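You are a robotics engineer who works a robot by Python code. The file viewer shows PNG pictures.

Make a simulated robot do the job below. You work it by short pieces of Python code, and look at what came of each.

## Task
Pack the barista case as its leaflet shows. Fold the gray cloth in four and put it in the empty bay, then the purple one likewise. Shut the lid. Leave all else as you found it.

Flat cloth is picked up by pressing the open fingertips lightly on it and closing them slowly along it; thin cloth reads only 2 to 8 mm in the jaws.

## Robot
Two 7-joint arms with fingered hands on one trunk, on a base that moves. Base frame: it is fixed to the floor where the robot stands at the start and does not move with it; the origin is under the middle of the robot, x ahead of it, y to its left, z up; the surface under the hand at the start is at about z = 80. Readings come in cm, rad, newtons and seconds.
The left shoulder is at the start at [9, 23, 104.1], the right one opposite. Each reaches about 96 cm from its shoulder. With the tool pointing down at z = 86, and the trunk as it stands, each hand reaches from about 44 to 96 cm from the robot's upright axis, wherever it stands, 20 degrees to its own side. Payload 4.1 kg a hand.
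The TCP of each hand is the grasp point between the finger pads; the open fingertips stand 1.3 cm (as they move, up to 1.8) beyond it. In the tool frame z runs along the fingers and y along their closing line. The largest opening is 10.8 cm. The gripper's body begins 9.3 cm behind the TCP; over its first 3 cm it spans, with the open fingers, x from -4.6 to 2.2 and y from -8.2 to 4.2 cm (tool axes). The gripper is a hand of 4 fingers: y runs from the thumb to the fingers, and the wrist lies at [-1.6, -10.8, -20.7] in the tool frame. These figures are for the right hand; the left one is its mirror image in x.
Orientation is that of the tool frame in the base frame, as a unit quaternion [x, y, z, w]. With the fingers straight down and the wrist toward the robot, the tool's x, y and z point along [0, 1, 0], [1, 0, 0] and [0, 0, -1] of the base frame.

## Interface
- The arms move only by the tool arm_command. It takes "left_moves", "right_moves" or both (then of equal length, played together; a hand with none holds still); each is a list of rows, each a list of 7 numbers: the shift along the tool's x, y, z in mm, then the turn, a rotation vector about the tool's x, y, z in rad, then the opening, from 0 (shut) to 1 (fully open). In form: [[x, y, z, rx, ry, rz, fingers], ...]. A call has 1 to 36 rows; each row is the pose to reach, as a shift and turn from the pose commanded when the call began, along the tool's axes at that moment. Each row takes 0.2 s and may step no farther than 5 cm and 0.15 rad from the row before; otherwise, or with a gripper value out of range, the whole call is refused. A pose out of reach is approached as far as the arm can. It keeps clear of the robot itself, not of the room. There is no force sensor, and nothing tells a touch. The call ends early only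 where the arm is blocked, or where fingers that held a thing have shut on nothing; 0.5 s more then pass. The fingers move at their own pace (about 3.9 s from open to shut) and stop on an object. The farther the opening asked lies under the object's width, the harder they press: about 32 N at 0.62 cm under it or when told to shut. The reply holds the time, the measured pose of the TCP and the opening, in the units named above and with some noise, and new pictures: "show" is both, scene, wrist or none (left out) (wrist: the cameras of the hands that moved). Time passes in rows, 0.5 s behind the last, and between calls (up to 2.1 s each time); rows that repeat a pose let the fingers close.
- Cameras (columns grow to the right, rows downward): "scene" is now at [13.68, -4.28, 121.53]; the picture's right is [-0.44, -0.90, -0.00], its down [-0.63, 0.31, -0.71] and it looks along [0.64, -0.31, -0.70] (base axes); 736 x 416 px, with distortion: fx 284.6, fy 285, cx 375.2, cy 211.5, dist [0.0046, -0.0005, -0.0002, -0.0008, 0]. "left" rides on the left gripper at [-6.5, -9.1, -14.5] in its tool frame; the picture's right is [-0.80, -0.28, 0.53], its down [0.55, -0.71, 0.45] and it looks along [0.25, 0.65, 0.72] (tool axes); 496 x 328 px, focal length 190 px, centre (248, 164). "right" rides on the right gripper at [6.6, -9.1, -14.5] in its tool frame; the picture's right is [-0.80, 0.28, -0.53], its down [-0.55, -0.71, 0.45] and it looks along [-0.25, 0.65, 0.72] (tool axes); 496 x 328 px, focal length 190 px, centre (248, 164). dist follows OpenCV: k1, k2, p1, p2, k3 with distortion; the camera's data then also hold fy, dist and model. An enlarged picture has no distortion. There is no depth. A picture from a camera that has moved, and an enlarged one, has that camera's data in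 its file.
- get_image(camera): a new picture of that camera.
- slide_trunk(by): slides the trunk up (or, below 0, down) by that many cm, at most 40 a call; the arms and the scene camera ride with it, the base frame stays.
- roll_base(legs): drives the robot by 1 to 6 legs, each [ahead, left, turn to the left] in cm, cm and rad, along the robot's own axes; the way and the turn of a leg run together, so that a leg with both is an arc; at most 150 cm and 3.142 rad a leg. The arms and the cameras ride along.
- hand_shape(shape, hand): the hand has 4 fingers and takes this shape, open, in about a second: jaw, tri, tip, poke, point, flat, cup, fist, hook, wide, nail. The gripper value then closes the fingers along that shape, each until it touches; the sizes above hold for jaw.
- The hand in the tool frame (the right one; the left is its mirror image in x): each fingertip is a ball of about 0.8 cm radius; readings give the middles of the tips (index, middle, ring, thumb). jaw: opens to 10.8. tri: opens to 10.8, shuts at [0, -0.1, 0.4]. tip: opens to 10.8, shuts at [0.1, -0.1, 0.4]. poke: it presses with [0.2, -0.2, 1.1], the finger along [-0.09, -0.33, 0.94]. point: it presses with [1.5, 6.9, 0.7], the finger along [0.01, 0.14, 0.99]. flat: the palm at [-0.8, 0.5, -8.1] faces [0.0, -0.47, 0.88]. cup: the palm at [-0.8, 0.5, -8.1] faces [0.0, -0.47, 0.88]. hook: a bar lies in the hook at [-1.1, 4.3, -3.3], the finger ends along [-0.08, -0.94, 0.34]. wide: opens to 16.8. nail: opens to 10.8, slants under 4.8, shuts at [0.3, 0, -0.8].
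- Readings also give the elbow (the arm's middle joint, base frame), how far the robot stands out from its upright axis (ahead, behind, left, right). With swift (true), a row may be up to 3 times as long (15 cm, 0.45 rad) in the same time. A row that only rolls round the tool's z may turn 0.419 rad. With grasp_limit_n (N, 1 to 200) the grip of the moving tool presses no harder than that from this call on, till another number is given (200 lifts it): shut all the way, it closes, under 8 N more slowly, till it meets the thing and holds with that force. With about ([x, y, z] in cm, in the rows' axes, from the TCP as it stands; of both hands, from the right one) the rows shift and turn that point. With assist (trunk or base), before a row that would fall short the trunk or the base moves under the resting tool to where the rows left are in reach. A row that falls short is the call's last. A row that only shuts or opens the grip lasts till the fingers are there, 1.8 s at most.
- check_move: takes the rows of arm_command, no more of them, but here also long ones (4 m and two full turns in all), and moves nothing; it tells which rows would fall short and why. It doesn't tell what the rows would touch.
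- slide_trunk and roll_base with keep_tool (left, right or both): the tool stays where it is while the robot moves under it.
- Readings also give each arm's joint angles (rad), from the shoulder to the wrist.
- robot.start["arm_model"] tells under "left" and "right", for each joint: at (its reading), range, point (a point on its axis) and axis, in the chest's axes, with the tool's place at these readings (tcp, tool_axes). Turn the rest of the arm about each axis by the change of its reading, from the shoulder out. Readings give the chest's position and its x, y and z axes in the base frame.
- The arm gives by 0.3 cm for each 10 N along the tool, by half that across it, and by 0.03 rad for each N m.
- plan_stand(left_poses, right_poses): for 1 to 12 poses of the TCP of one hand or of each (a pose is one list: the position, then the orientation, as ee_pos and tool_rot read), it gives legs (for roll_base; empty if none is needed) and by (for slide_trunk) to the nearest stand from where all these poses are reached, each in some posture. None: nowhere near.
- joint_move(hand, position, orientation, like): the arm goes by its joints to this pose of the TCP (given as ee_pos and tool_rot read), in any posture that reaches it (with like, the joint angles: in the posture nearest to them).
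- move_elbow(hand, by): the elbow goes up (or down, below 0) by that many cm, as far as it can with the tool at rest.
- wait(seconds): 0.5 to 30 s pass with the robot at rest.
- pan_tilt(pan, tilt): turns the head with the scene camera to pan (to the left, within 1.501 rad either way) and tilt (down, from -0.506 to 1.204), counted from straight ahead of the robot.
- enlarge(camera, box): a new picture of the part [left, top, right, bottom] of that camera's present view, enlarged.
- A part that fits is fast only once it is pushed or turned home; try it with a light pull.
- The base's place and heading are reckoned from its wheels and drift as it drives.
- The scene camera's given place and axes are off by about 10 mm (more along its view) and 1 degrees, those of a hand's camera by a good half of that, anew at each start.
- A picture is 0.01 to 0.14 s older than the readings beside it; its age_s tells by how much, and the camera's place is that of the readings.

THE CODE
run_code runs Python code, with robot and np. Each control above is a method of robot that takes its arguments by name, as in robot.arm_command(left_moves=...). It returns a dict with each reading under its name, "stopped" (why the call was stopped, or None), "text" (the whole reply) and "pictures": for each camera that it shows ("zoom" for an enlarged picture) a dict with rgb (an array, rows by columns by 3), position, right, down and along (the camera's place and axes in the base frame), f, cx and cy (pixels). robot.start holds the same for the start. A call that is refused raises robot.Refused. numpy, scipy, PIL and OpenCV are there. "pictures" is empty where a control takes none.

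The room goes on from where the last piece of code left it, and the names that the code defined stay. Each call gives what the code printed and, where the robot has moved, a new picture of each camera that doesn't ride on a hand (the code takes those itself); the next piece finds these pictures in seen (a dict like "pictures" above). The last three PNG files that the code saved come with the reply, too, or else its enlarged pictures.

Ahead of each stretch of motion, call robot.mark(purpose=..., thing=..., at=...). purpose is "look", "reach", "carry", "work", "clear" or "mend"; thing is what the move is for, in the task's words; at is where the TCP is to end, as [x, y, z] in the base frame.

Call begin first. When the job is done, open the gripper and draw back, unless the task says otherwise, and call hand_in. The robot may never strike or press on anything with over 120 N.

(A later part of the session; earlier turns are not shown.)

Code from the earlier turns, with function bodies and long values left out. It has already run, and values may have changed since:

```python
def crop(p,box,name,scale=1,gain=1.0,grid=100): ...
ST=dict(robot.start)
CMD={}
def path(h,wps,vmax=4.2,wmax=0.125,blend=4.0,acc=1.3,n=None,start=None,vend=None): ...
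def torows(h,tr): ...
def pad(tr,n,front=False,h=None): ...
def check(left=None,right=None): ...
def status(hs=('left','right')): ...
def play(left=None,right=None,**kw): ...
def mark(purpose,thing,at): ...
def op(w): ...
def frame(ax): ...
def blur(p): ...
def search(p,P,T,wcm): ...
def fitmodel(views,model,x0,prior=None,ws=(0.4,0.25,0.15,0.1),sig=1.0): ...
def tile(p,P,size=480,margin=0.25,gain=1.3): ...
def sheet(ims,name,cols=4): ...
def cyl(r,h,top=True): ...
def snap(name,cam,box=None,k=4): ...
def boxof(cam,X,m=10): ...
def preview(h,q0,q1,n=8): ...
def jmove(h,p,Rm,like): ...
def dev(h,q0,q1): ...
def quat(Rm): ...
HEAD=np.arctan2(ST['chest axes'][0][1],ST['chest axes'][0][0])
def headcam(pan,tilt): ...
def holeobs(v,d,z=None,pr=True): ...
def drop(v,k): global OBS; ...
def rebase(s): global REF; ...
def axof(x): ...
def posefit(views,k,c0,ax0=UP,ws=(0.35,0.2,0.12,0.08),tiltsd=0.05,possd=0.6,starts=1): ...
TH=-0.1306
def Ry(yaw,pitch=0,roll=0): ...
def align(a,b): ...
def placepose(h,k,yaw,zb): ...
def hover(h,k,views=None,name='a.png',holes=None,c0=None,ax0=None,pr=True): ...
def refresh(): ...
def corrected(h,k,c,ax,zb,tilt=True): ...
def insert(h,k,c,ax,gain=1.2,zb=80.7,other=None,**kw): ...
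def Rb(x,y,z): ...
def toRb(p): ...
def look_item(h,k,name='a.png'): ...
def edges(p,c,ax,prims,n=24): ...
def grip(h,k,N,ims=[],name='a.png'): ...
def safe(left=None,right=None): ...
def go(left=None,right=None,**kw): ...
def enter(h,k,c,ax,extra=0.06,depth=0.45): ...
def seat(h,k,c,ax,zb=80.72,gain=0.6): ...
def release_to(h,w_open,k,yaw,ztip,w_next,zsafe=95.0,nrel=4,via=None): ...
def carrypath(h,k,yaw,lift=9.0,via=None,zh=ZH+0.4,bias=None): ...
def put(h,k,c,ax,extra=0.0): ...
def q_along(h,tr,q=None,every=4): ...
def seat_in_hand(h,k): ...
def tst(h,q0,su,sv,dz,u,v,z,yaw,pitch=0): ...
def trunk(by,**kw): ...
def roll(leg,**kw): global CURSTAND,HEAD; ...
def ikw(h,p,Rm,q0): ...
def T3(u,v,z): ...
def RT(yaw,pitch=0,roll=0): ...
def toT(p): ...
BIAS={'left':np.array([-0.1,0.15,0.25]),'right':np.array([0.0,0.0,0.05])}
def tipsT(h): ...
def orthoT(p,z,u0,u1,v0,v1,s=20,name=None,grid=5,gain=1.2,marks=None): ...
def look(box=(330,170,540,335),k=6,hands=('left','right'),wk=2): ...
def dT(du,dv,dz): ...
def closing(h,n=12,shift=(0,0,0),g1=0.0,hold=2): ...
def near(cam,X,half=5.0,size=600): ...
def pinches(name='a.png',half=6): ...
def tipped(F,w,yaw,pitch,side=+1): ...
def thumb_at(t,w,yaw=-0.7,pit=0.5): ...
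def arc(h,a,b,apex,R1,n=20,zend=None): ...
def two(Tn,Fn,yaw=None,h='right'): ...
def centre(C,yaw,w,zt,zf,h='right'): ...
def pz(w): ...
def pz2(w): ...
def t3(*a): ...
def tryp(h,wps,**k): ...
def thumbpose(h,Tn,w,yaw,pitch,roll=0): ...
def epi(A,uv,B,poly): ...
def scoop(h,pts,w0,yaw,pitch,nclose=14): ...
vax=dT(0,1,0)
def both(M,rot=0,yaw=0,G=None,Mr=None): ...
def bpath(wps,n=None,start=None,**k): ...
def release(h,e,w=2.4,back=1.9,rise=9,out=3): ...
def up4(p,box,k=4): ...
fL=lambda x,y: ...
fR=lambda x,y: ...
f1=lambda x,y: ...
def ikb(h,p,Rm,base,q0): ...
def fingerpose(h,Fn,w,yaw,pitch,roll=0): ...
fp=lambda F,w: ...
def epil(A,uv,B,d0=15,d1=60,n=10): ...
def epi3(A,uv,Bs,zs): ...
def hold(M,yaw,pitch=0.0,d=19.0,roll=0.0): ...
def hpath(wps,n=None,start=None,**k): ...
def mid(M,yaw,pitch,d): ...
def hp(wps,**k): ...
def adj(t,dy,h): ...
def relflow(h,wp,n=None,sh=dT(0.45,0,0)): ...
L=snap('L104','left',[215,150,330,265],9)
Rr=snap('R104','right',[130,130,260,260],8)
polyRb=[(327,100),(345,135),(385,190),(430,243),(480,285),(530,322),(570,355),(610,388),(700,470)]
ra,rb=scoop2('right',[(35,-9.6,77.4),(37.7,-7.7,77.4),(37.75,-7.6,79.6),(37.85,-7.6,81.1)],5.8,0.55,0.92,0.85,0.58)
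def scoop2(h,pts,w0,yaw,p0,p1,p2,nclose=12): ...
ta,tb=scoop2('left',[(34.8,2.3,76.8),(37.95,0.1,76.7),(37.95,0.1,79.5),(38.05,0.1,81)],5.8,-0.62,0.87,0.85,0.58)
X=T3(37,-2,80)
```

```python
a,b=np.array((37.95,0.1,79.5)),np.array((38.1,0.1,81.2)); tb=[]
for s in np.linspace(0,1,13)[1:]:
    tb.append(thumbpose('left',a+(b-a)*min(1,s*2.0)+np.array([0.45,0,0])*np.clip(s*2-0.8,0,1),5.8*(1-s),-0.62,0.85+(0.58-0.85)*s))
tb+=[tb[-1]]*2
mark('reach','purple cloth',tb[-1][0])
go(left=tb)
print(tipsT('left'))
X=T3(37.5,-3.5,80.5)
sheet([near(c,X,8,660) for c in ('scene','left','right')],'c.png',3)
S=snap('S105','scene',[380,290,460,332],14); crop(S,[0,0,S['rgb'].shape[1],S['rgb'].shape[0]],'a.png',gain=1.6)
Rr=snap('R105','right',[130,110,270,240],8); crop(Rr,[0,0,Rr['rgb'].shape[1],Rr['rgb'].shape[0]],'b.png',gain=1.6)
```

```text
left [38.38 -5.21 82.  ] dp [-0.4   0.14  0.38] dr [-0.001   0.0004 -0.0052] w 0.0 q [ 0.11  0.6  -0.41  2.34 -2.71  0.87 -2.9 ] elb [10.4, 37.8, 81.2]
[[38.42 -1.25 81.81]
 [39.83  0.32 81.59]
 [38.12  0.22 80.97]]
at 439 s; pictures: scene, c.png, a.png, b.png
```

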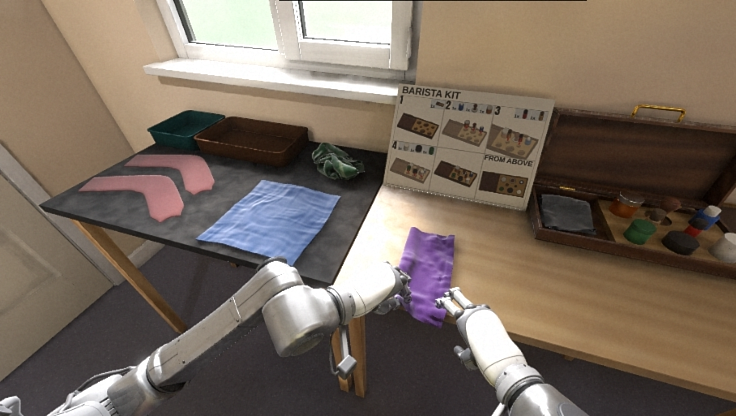

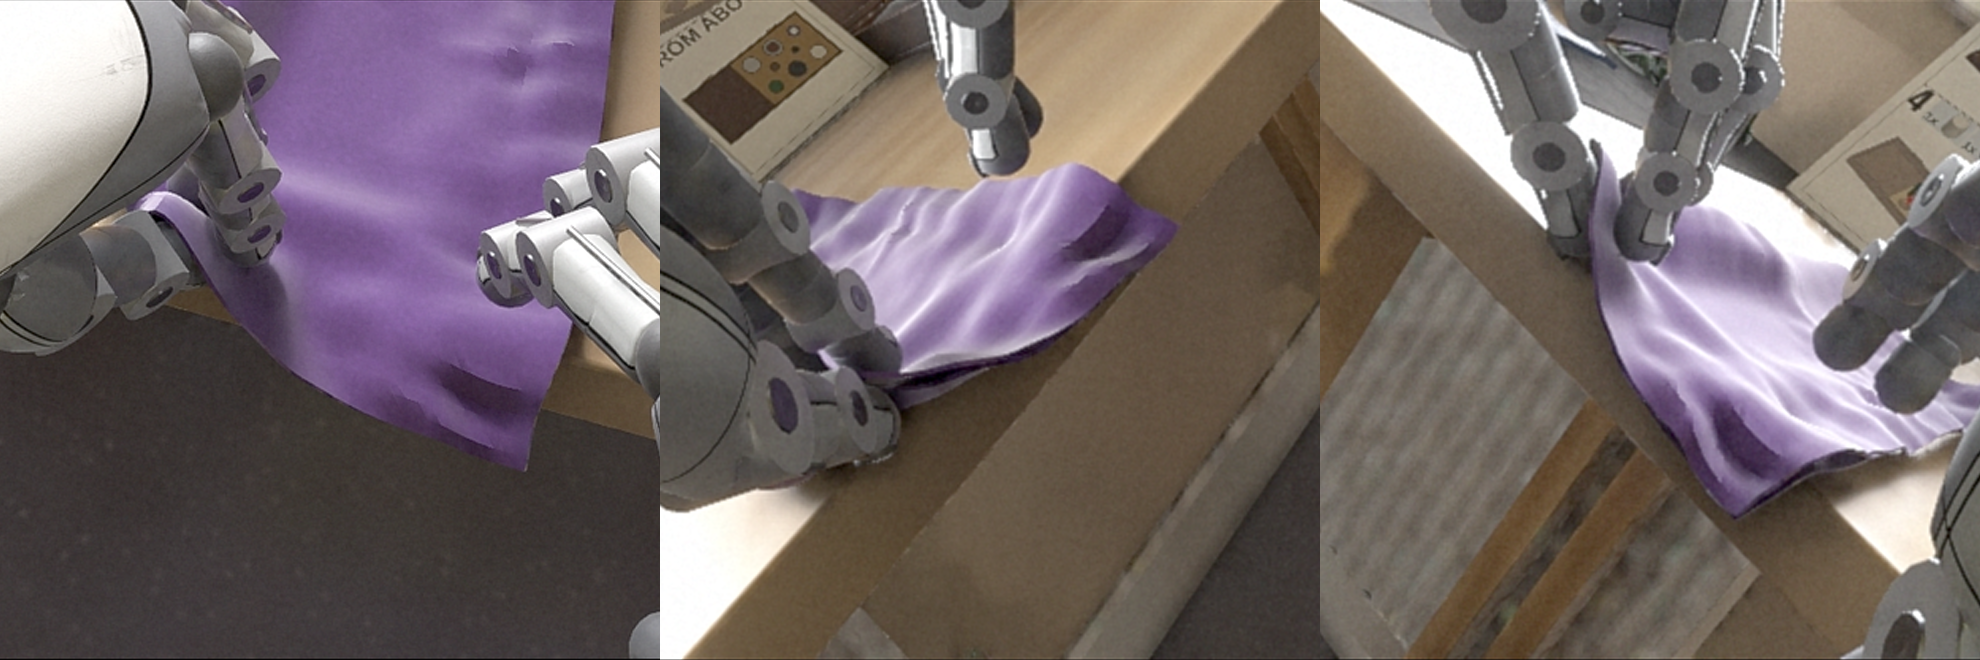

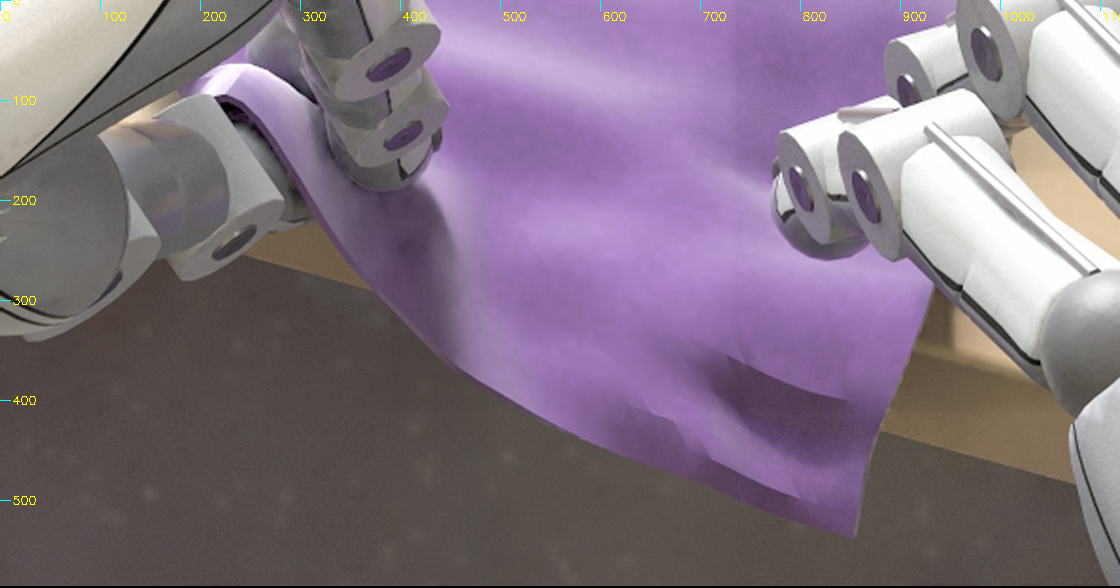

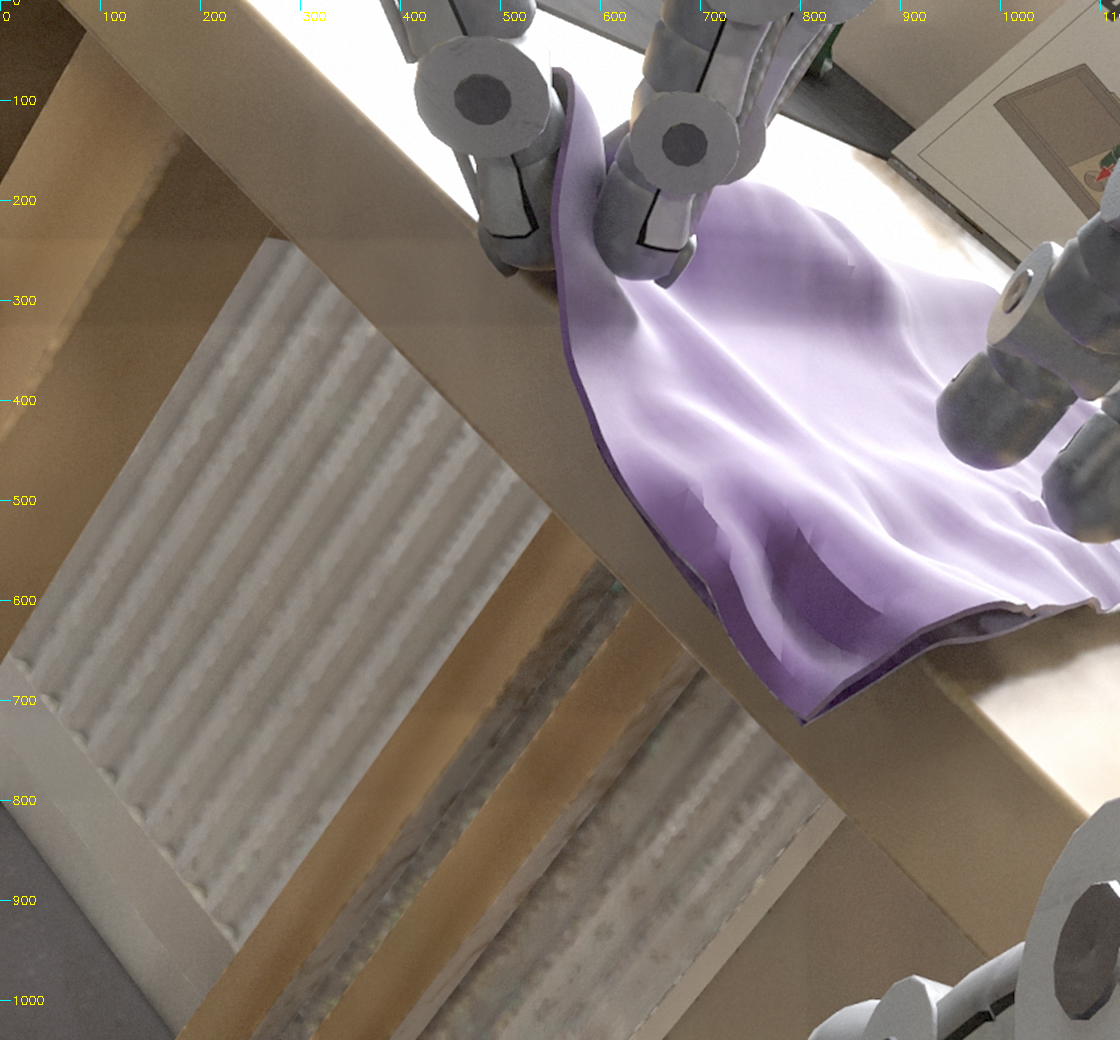

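```python
C,e=t3((S,855,537),(Rr,803,724)); print(C,e)
print('left end',t3((S,215,93),(Rr,556,70)))
polyR=[(556,200),(562,320),(580,400),(610,475),(660,540),(715,615),(760,680),(803,724)]
for uv in [(300,190),(360,275),(460,370),(560,428),(660,466),(760,505)]: print(uv,epi(S,uv,Rr,polyR))
```

```text
[35.9  -8.57 79.4 ] [0.01, 0.01]
left end (array([37.95,  1.24, 82.9 ]), [0.03, 0.03])
(300, 190) (0.06, array([37.67, -0.18, 81.51]))
(360, 275) (0.0, array([36.37, -1.25, 81.84]))
(460, 370) (0.0, array([36.06, -2.85, 80.64]))
(560, 428) (0.0, array([36.07, -4.36, 79.81]))
(660, 466) (0.01, array([35.99, -5.79, 79.68]))
(760, 505) (0.0, array([35.96, -7.24, 79.46]))
at 439 s; pictures: none, as the robot has not moved
```

```python
ra,rb=scoop2('right',[(34.3,-8.6,77.9),(37.3,-7.1,77.9),(37.35,-7.1,79.8),(37.4,-7.1,81.2)],5.2,0.45,0.8,0.78,0.58,nclose=11)
print(len(ra),len(rb))
mark('reach','purple cloth',rb[-1][0])
go(right=ra+rb)
print(tipsT('left'),tipsT('right'))
X=T3(37.5,-3.5,81)
sheet([near(c,X,8,660) for c in ('scene','left','right')],'c.png',3)
S=snap('S106','scene',[370,215,480,335],8); crop(S,[0,0,S['rgb'].shape[1],S['rgb'].shape[0]],'a.png',gain=1.4)
```

```text
12 13
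right [ 36.78 -11.83  81.72] dp [ 0.1   0.01 -0.1 ] dr [-0.0021 -0.0077 -0.0001] w 0.0 q [ 0.28  0.58 -1.15  2.33 -0.53 -1.13  1.06] elb [4.3, -48.1, 81.3]
[[38.61 -1.09 81.79]
 [39.63  0.27 81.67]
 [38.13  0.18 81.01]] [[38.03 -5.81 81.42]
 [38.96 -7.42 81.43]
 [37.43 -7.07 80.9 ]]
at 445 s; pictures: scene, c.png, a.png
```

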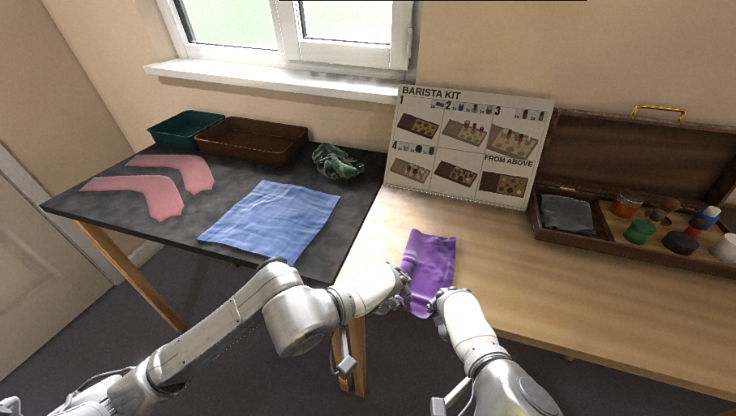

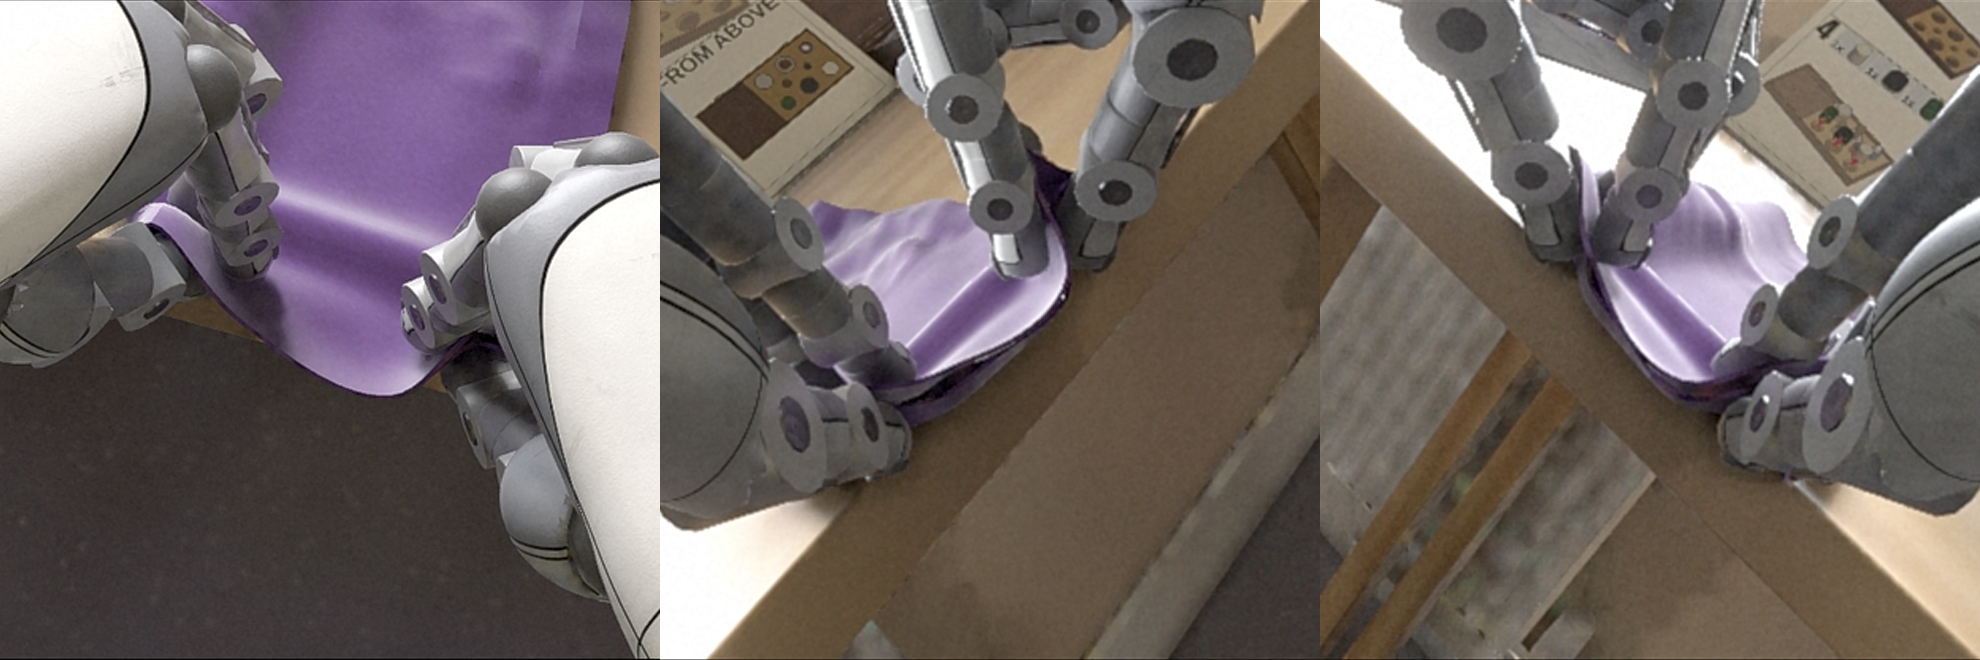

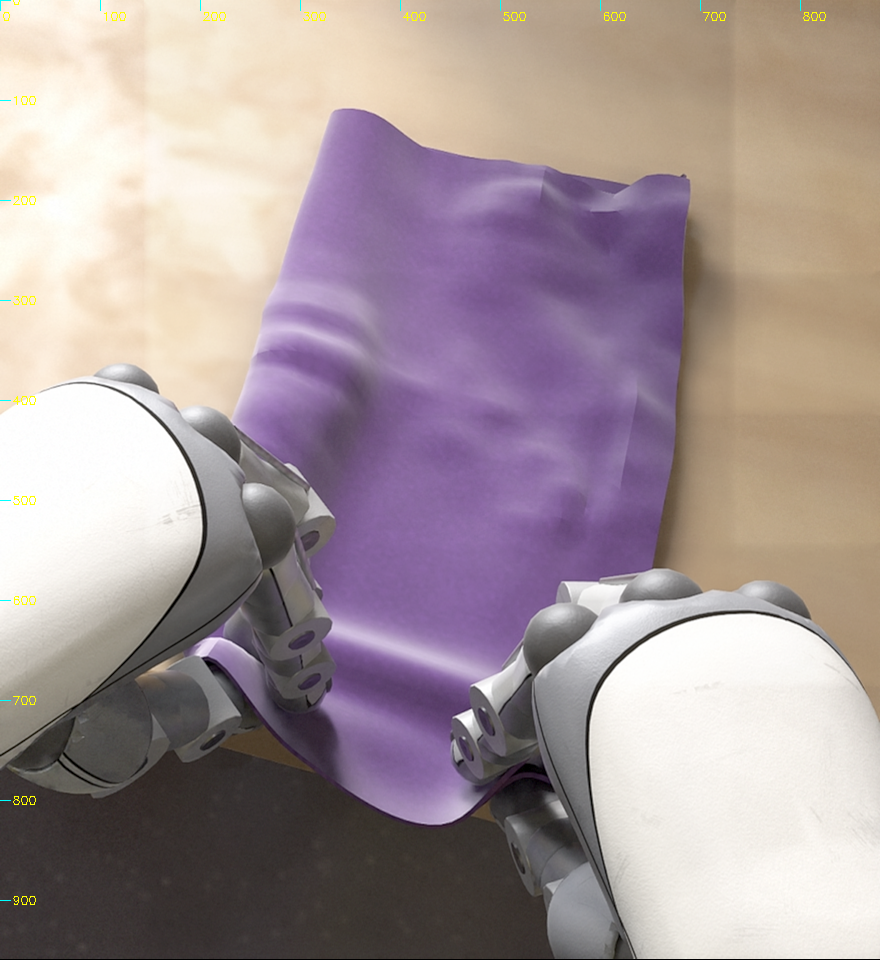

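```python
print(vax,HEAD,TH,ST['robot x, y, heading'],ST['stands out'])
G0={h:tuple(CMD[h]) for h in ('left','right')}
M0=(G0['left'][0]+BIAS['left']+G0['right'][0]+BIAS['right'])/2
print(toT(M0),toT(G0['left'][0]+BIAS['left']),toT(G0['right'][0]+BIAS['right']))
# a little more spread to straighten the held end
G0['left']=(G0['left'][0]+dT(0,0.25,0),)+G0['left'][1:]; G0['right']=(G0['right'][0]+dT(0,-0.25,0),)+G0['right'][1:]
m=toT(M0)
tl,tr=bpath([(((m[0]+1.5,m[1],87),0.05),1.6),(((45.5,m[1]-0.5,99),0.18),2.2),(((48.1,-7.0,107.6),0.22),2.0)],blend=4)
print(len(tl)); q_along('left',tl); q_along('right',tr,every=8)
print(np.array([toT(x) for x in tl[-1][1].T]).round(2))
safe(tl,tr); print('ok')
```

```text
[0.13022906 0.99148393 0.        ] -0.130073329081524 -0.1306 [-9.01, -3.77, -0.133] [50.0, 29.0, 52.0, 49.0]
[38.46785895 -3.5419942  81.87262869] [39.0278397  -0.11826559 81.87262869] [37.90787821 -6.9657228  81.87262869]
16
    [49.  5. 87.] [ 0.24  0.56 -0.34  2.34 -2.61  1.06 -2.88] 0.0 [ 19.  43. -31.]
    [53.  5. 94.] [ 0.48  0.51 -0.22  2.29 -2.45  1.34 -2.84] 0.0 [ 28.  40. -28.]
    [ 55.   3. 102.] [ 0.72  0.46 -0.16  2.17 -2.36  1.53 -2.79] 0.0 [ 36.  37. -23.]
    [ 57.   1. 107.] [ 0.9   0.43 -0.14  2.07 -2.33  1.63 -2.75] 0.0 [ 40.  34. -18.]
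    [51. -3. 94.] [ 0.42  0.17 -0.64  2.47 -0.01 -1.63  0.5 ] 0.0 [ 25. -27. -34.]
    [ 56.  -6. 108.] [ 0.85  0.33 -0.37  2.42  0.5  -1.9   0.72] 0.0 [ 39. -30. -21.]
[[ 0.57  0.81 -0.13]
 [ 0.78 -0.49  0.39]
 [ 0.25 -0.32 -0.91]]
ok
at 445 s; pictures: scene
```

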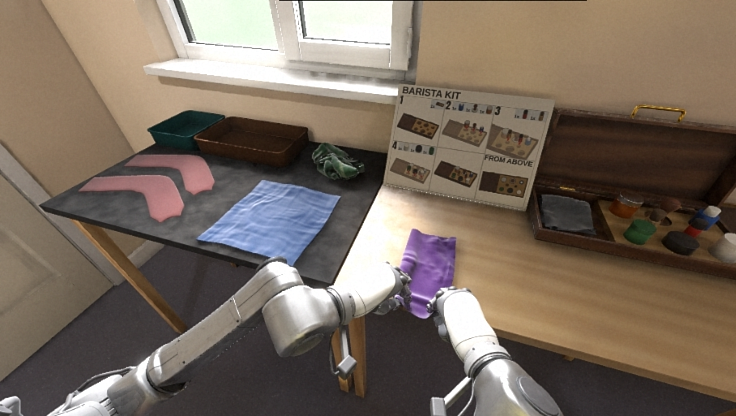

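```python
G0['left']=(G0['left'][0]+dT(-0.4,0,0),)+G0['left'][1:]; G0['right']=(G0['right'][0]+dT(0.4,0,0),)+G0['right'][1:]
tl,tr=bpath([(((m[0]+1.5,m[1],87),0.05),1.5),(((45.5,m[1]-0.5,99),0.18),2.0),(((48.1,-7.0,107.8),0.22),1.8)],blend=4)
mark('carry','purple cloth',tr[-1][0])
go(left=tl,right=tr)
print(tipsT('left'),tipsT('right'))
```

```text
left [ 47.19  -9.72 107.82] dp [-0.32  0.01  0.3 ] dr [ 0.0059 -0.0005 -0.0054] w 0.0 q [ 0.97  0.6  -0.28  2.09 -2.22  1.52 -2.58] elb [36.2, 29.3, 99.8]
right [ 46.19 -16.86 107.68] dp [ 0.04 -0.03 -0.1 ] dr [ 0.0042 -0.0035 -0.0001] w 0.0 q [ 0.95  0.65 -0.57  2.45  0.63 -1.67  1.02] elb [24.9, -49.4, 99.2]
[[ 47.89  -4.44 107.63]
 [ 48.81  -3.17 107.42]
 [ 47.26  -3.17 106.99]] [[ 48.14  -9.32 107.53]
 [ 48.75 -11.83 107.22]
 [ 47.44 -10.78 107.02]]
at 449 s; pictures: scene
```

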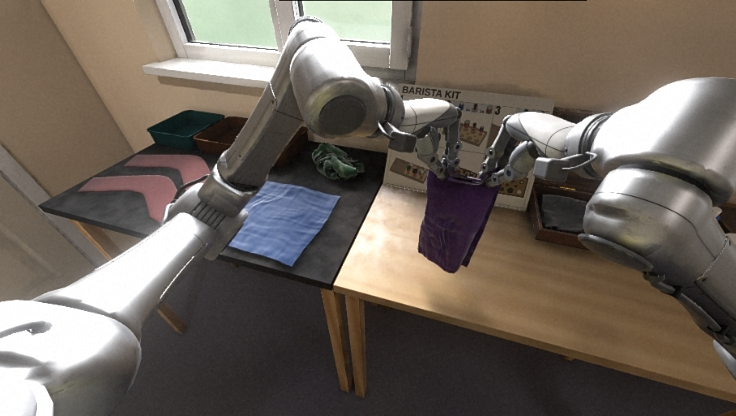

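```python
o=look((400,120,560,300),6)
```

```text
views 97
at 451 s; pictures: a.png, b.png
```

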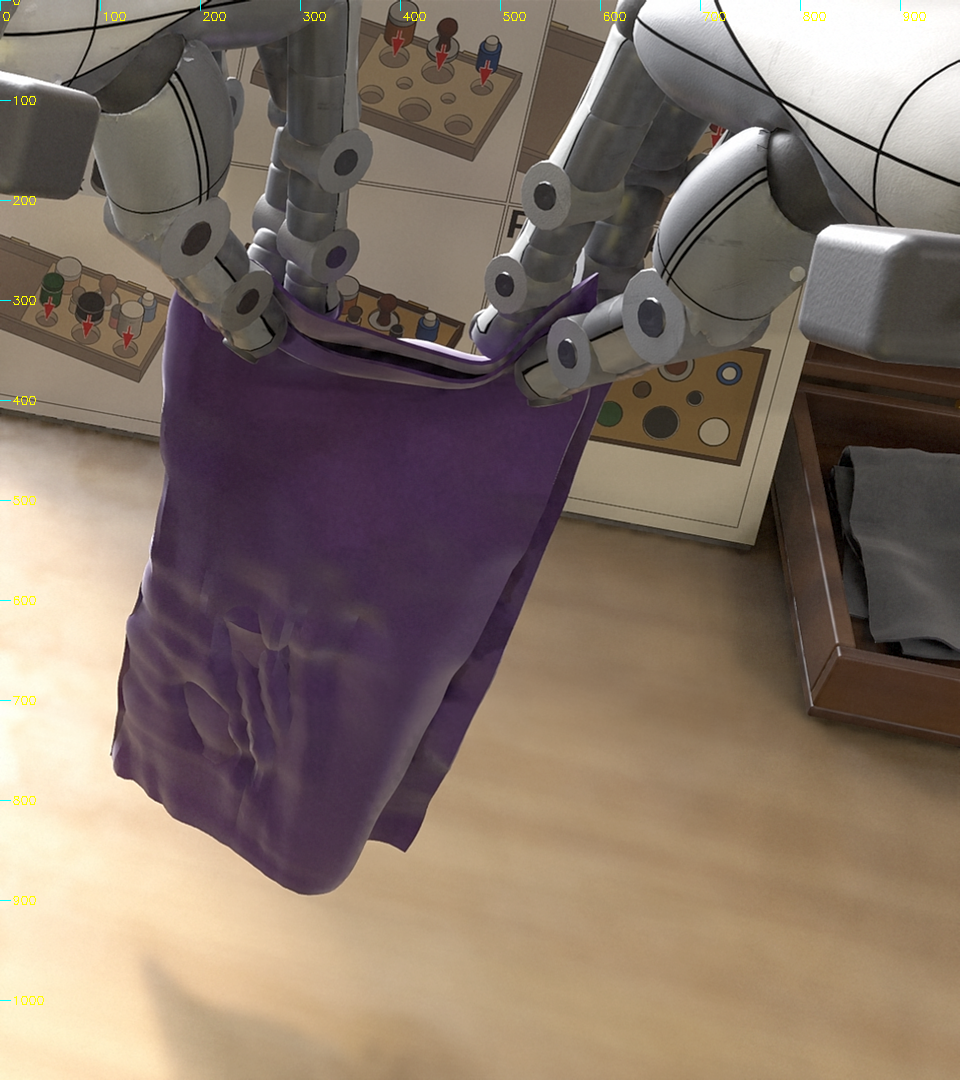

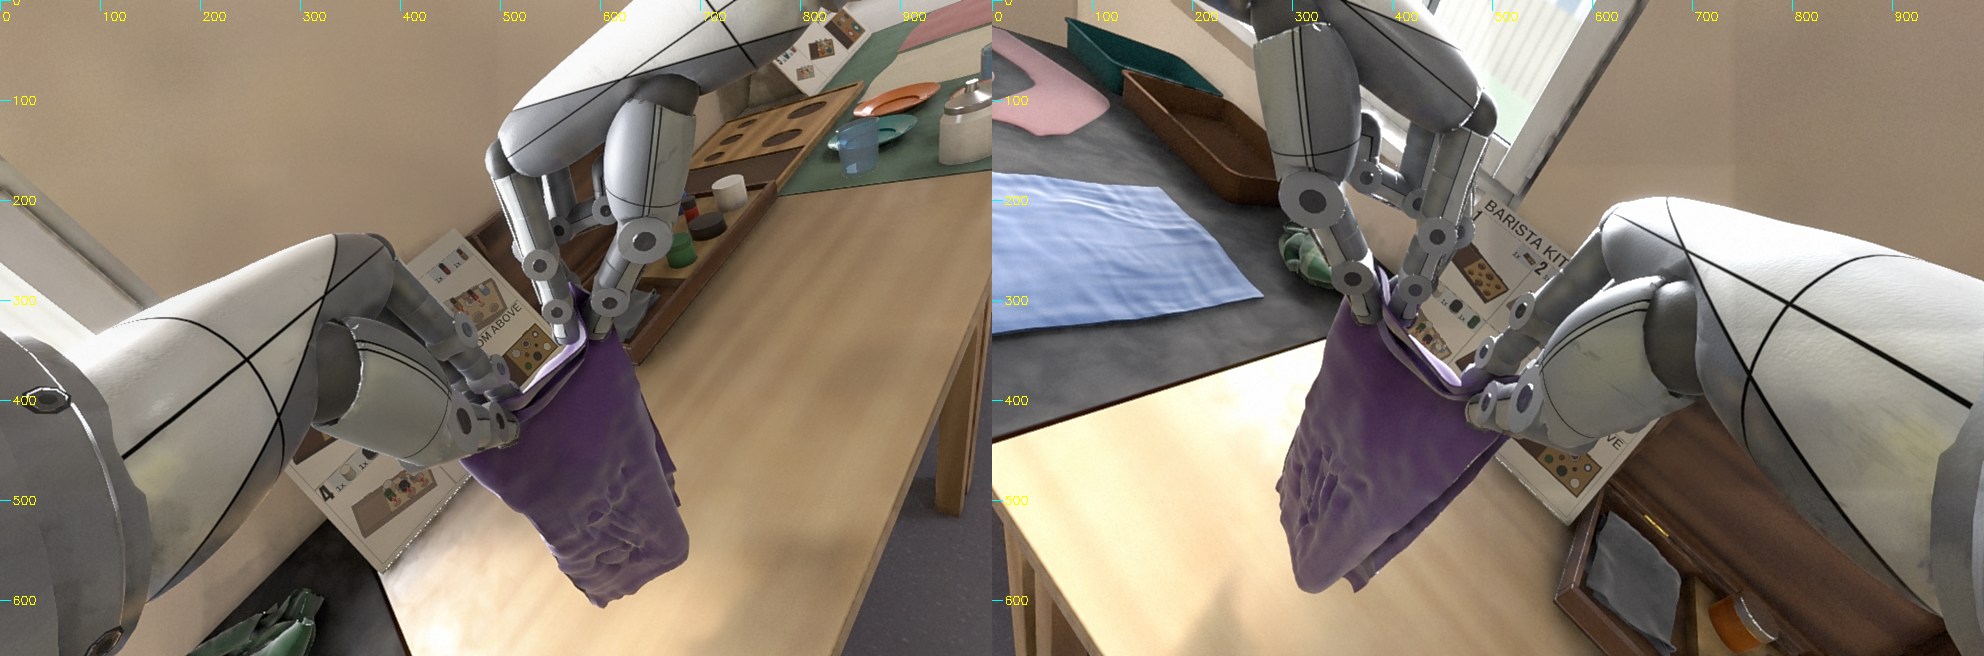

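```python
S=snap('S107','scene',[410,195,500,280],11); crop(S,[0,0,S['rgb'].shape[1],S['rgb'].shape[0]],'a.png',gain=1.8)
L=snap('L107','left',[245,195,360,315],8); crop(L,[0,0,L['rgb'].shape[1],L['rgb'].shape[0]],'b.png',gain=1.8)
Rr=snap('R107','right',[130,190,265,310],8); crop(Rr,[0,0,Rr['rgb'].shape[1],Rr['rgb'].shape[0]],'c.png',gain=1.8)
```

```text
at 451 s; pictures: a.png, b.png, c.png
```

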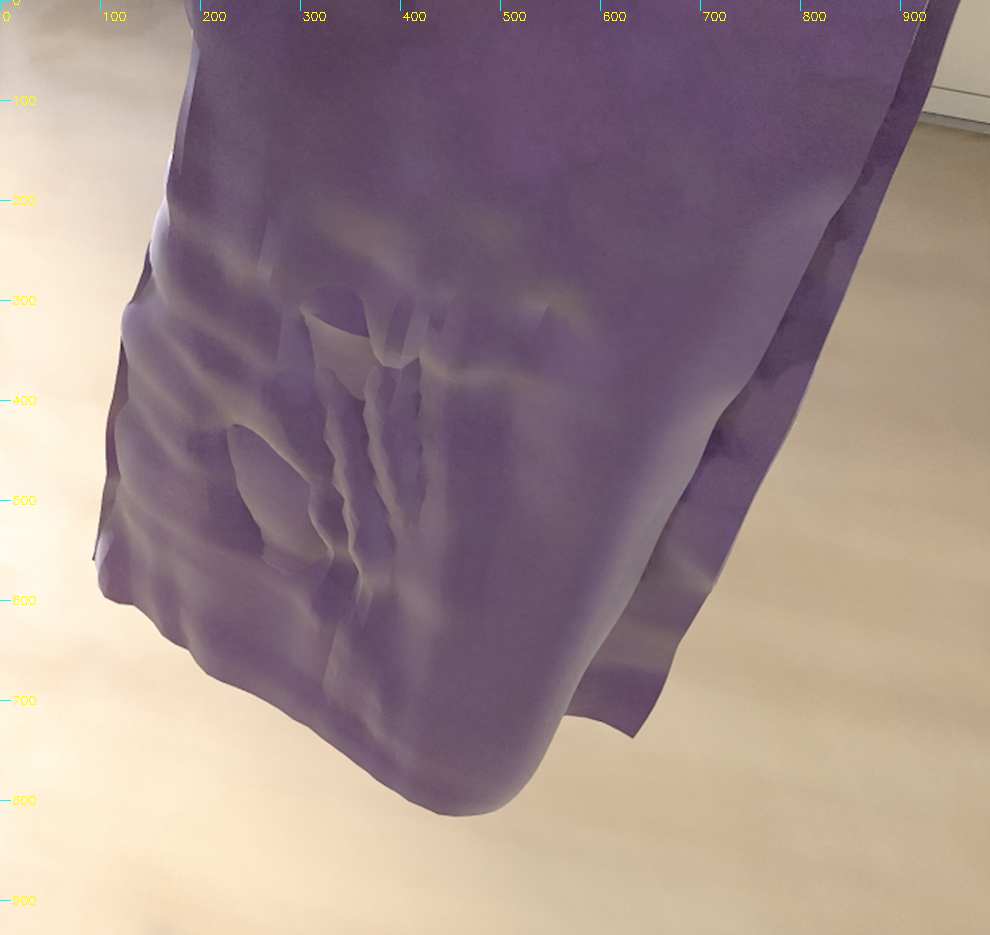

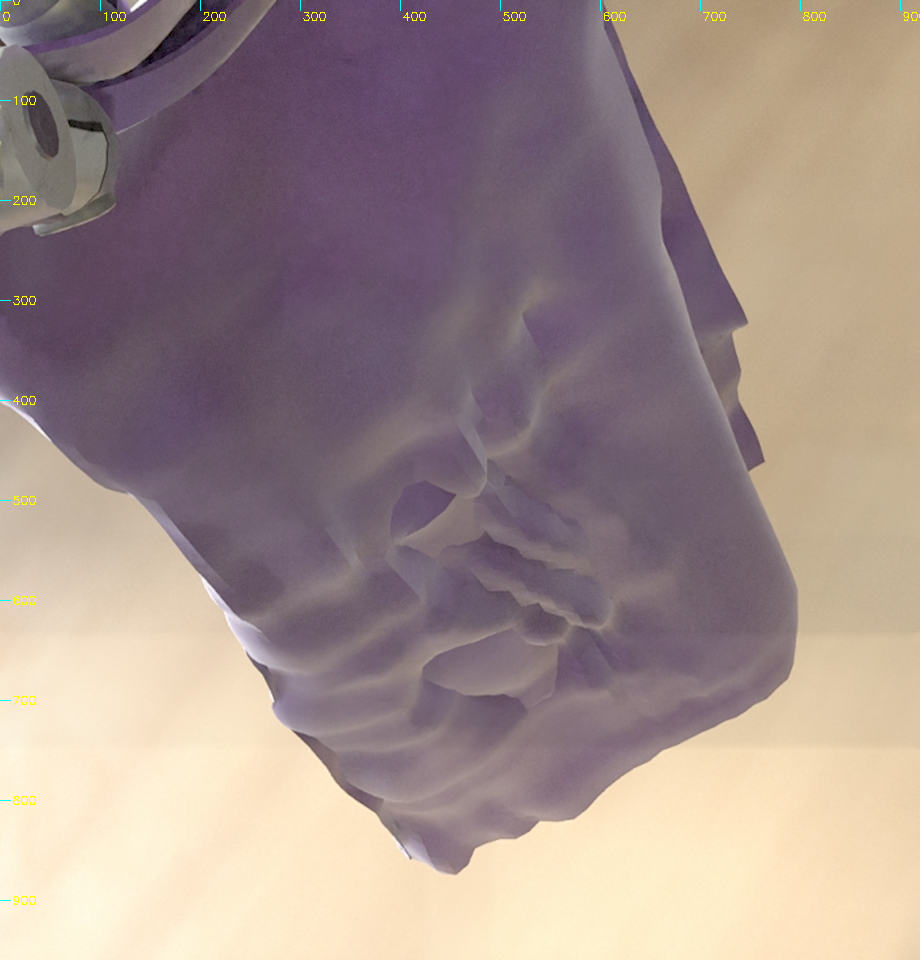

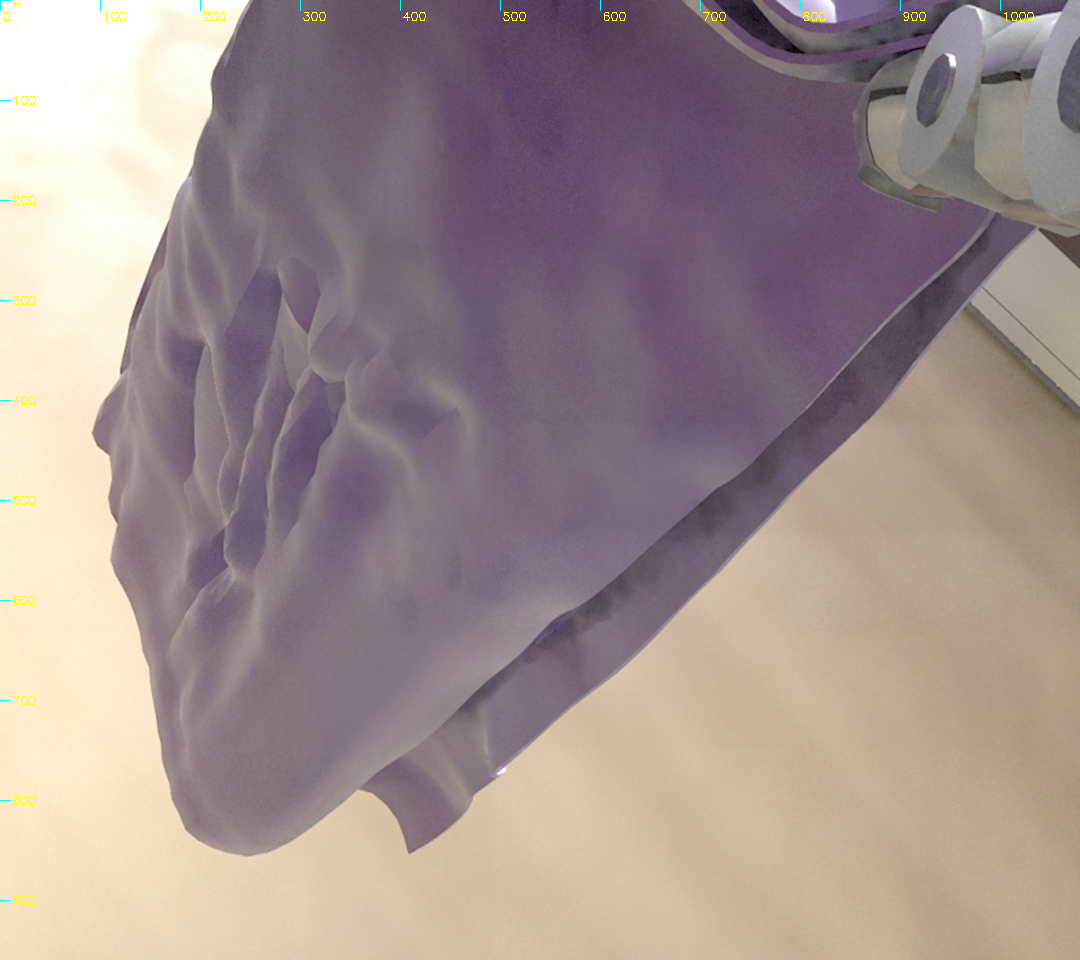

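```python
print(t3((S,633,738),(L,765,462),(Rr,409,853)))
print('left bottom',t3((S,105,598),(L,456,874),(Rr,95,435)))
mark('carry','purple cloth',T3(60.5,-40.8,107.8))
roll([12.4,-30.1,0.0])
print(tipsT('left'),tipsT('right'))
```

```text
(array([ 49.13, -11.74,  85.28]), [0.03, 0.04, 0.04])
left bottom (array([49.95, -1.36, 84.98]), [0.04, 0.03, 0.03])
[-1.4, -35.54, -0.149] [  3.24026316 -35.41965972] -0.14571544928364788 [61.0, 29.0, 47.0, 48.0]
left [ 55.13 -41.79 107.78] dp [-0.32  0.02  0.3 ] dr [ 0.004  -0.0002 -0.004 ] w 0.0 q [ 0.97  0.6  -0.28  2.09 -2.23  1.52 -2.58] elb [44.8, -2.6, 99.8]
right [ 54.02 -48.91 107.67] dp [ 0.04 -0.03 -0.1 ] dr [ 0.0016 -0.0051 -0.0016] w 0.0 q [ 0.95  0.65 -0.57  2.45  0.63 -1.67  1.02] elb [32.3, -81.1, 99.1]
[[ 59.93 -35.2  107.59]
 [ 60.86 -33.95 107.37]
 [ 59.31 -33.92 106.95]] [[ 60.1  -40.09 107.51]
 [ 60.67 -42.6  107.21]
 [ 59.37 -41.53 107.01]]
at 453 s; pictures: scene
```

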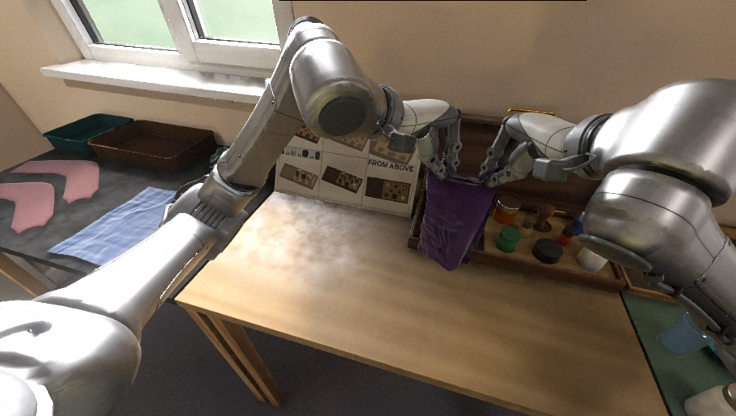

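```python
o=look((380,110,620,300),5)
ims=[orthoT(p,83.8,60,92,-52,-24,s=22,grid=2) for p in (o['s'],o['l'],o['r'])]
sheet(ims,'c.png',3)
```

```text
views 98
at 454 s; pictures: a.png, b.png, c.png
```

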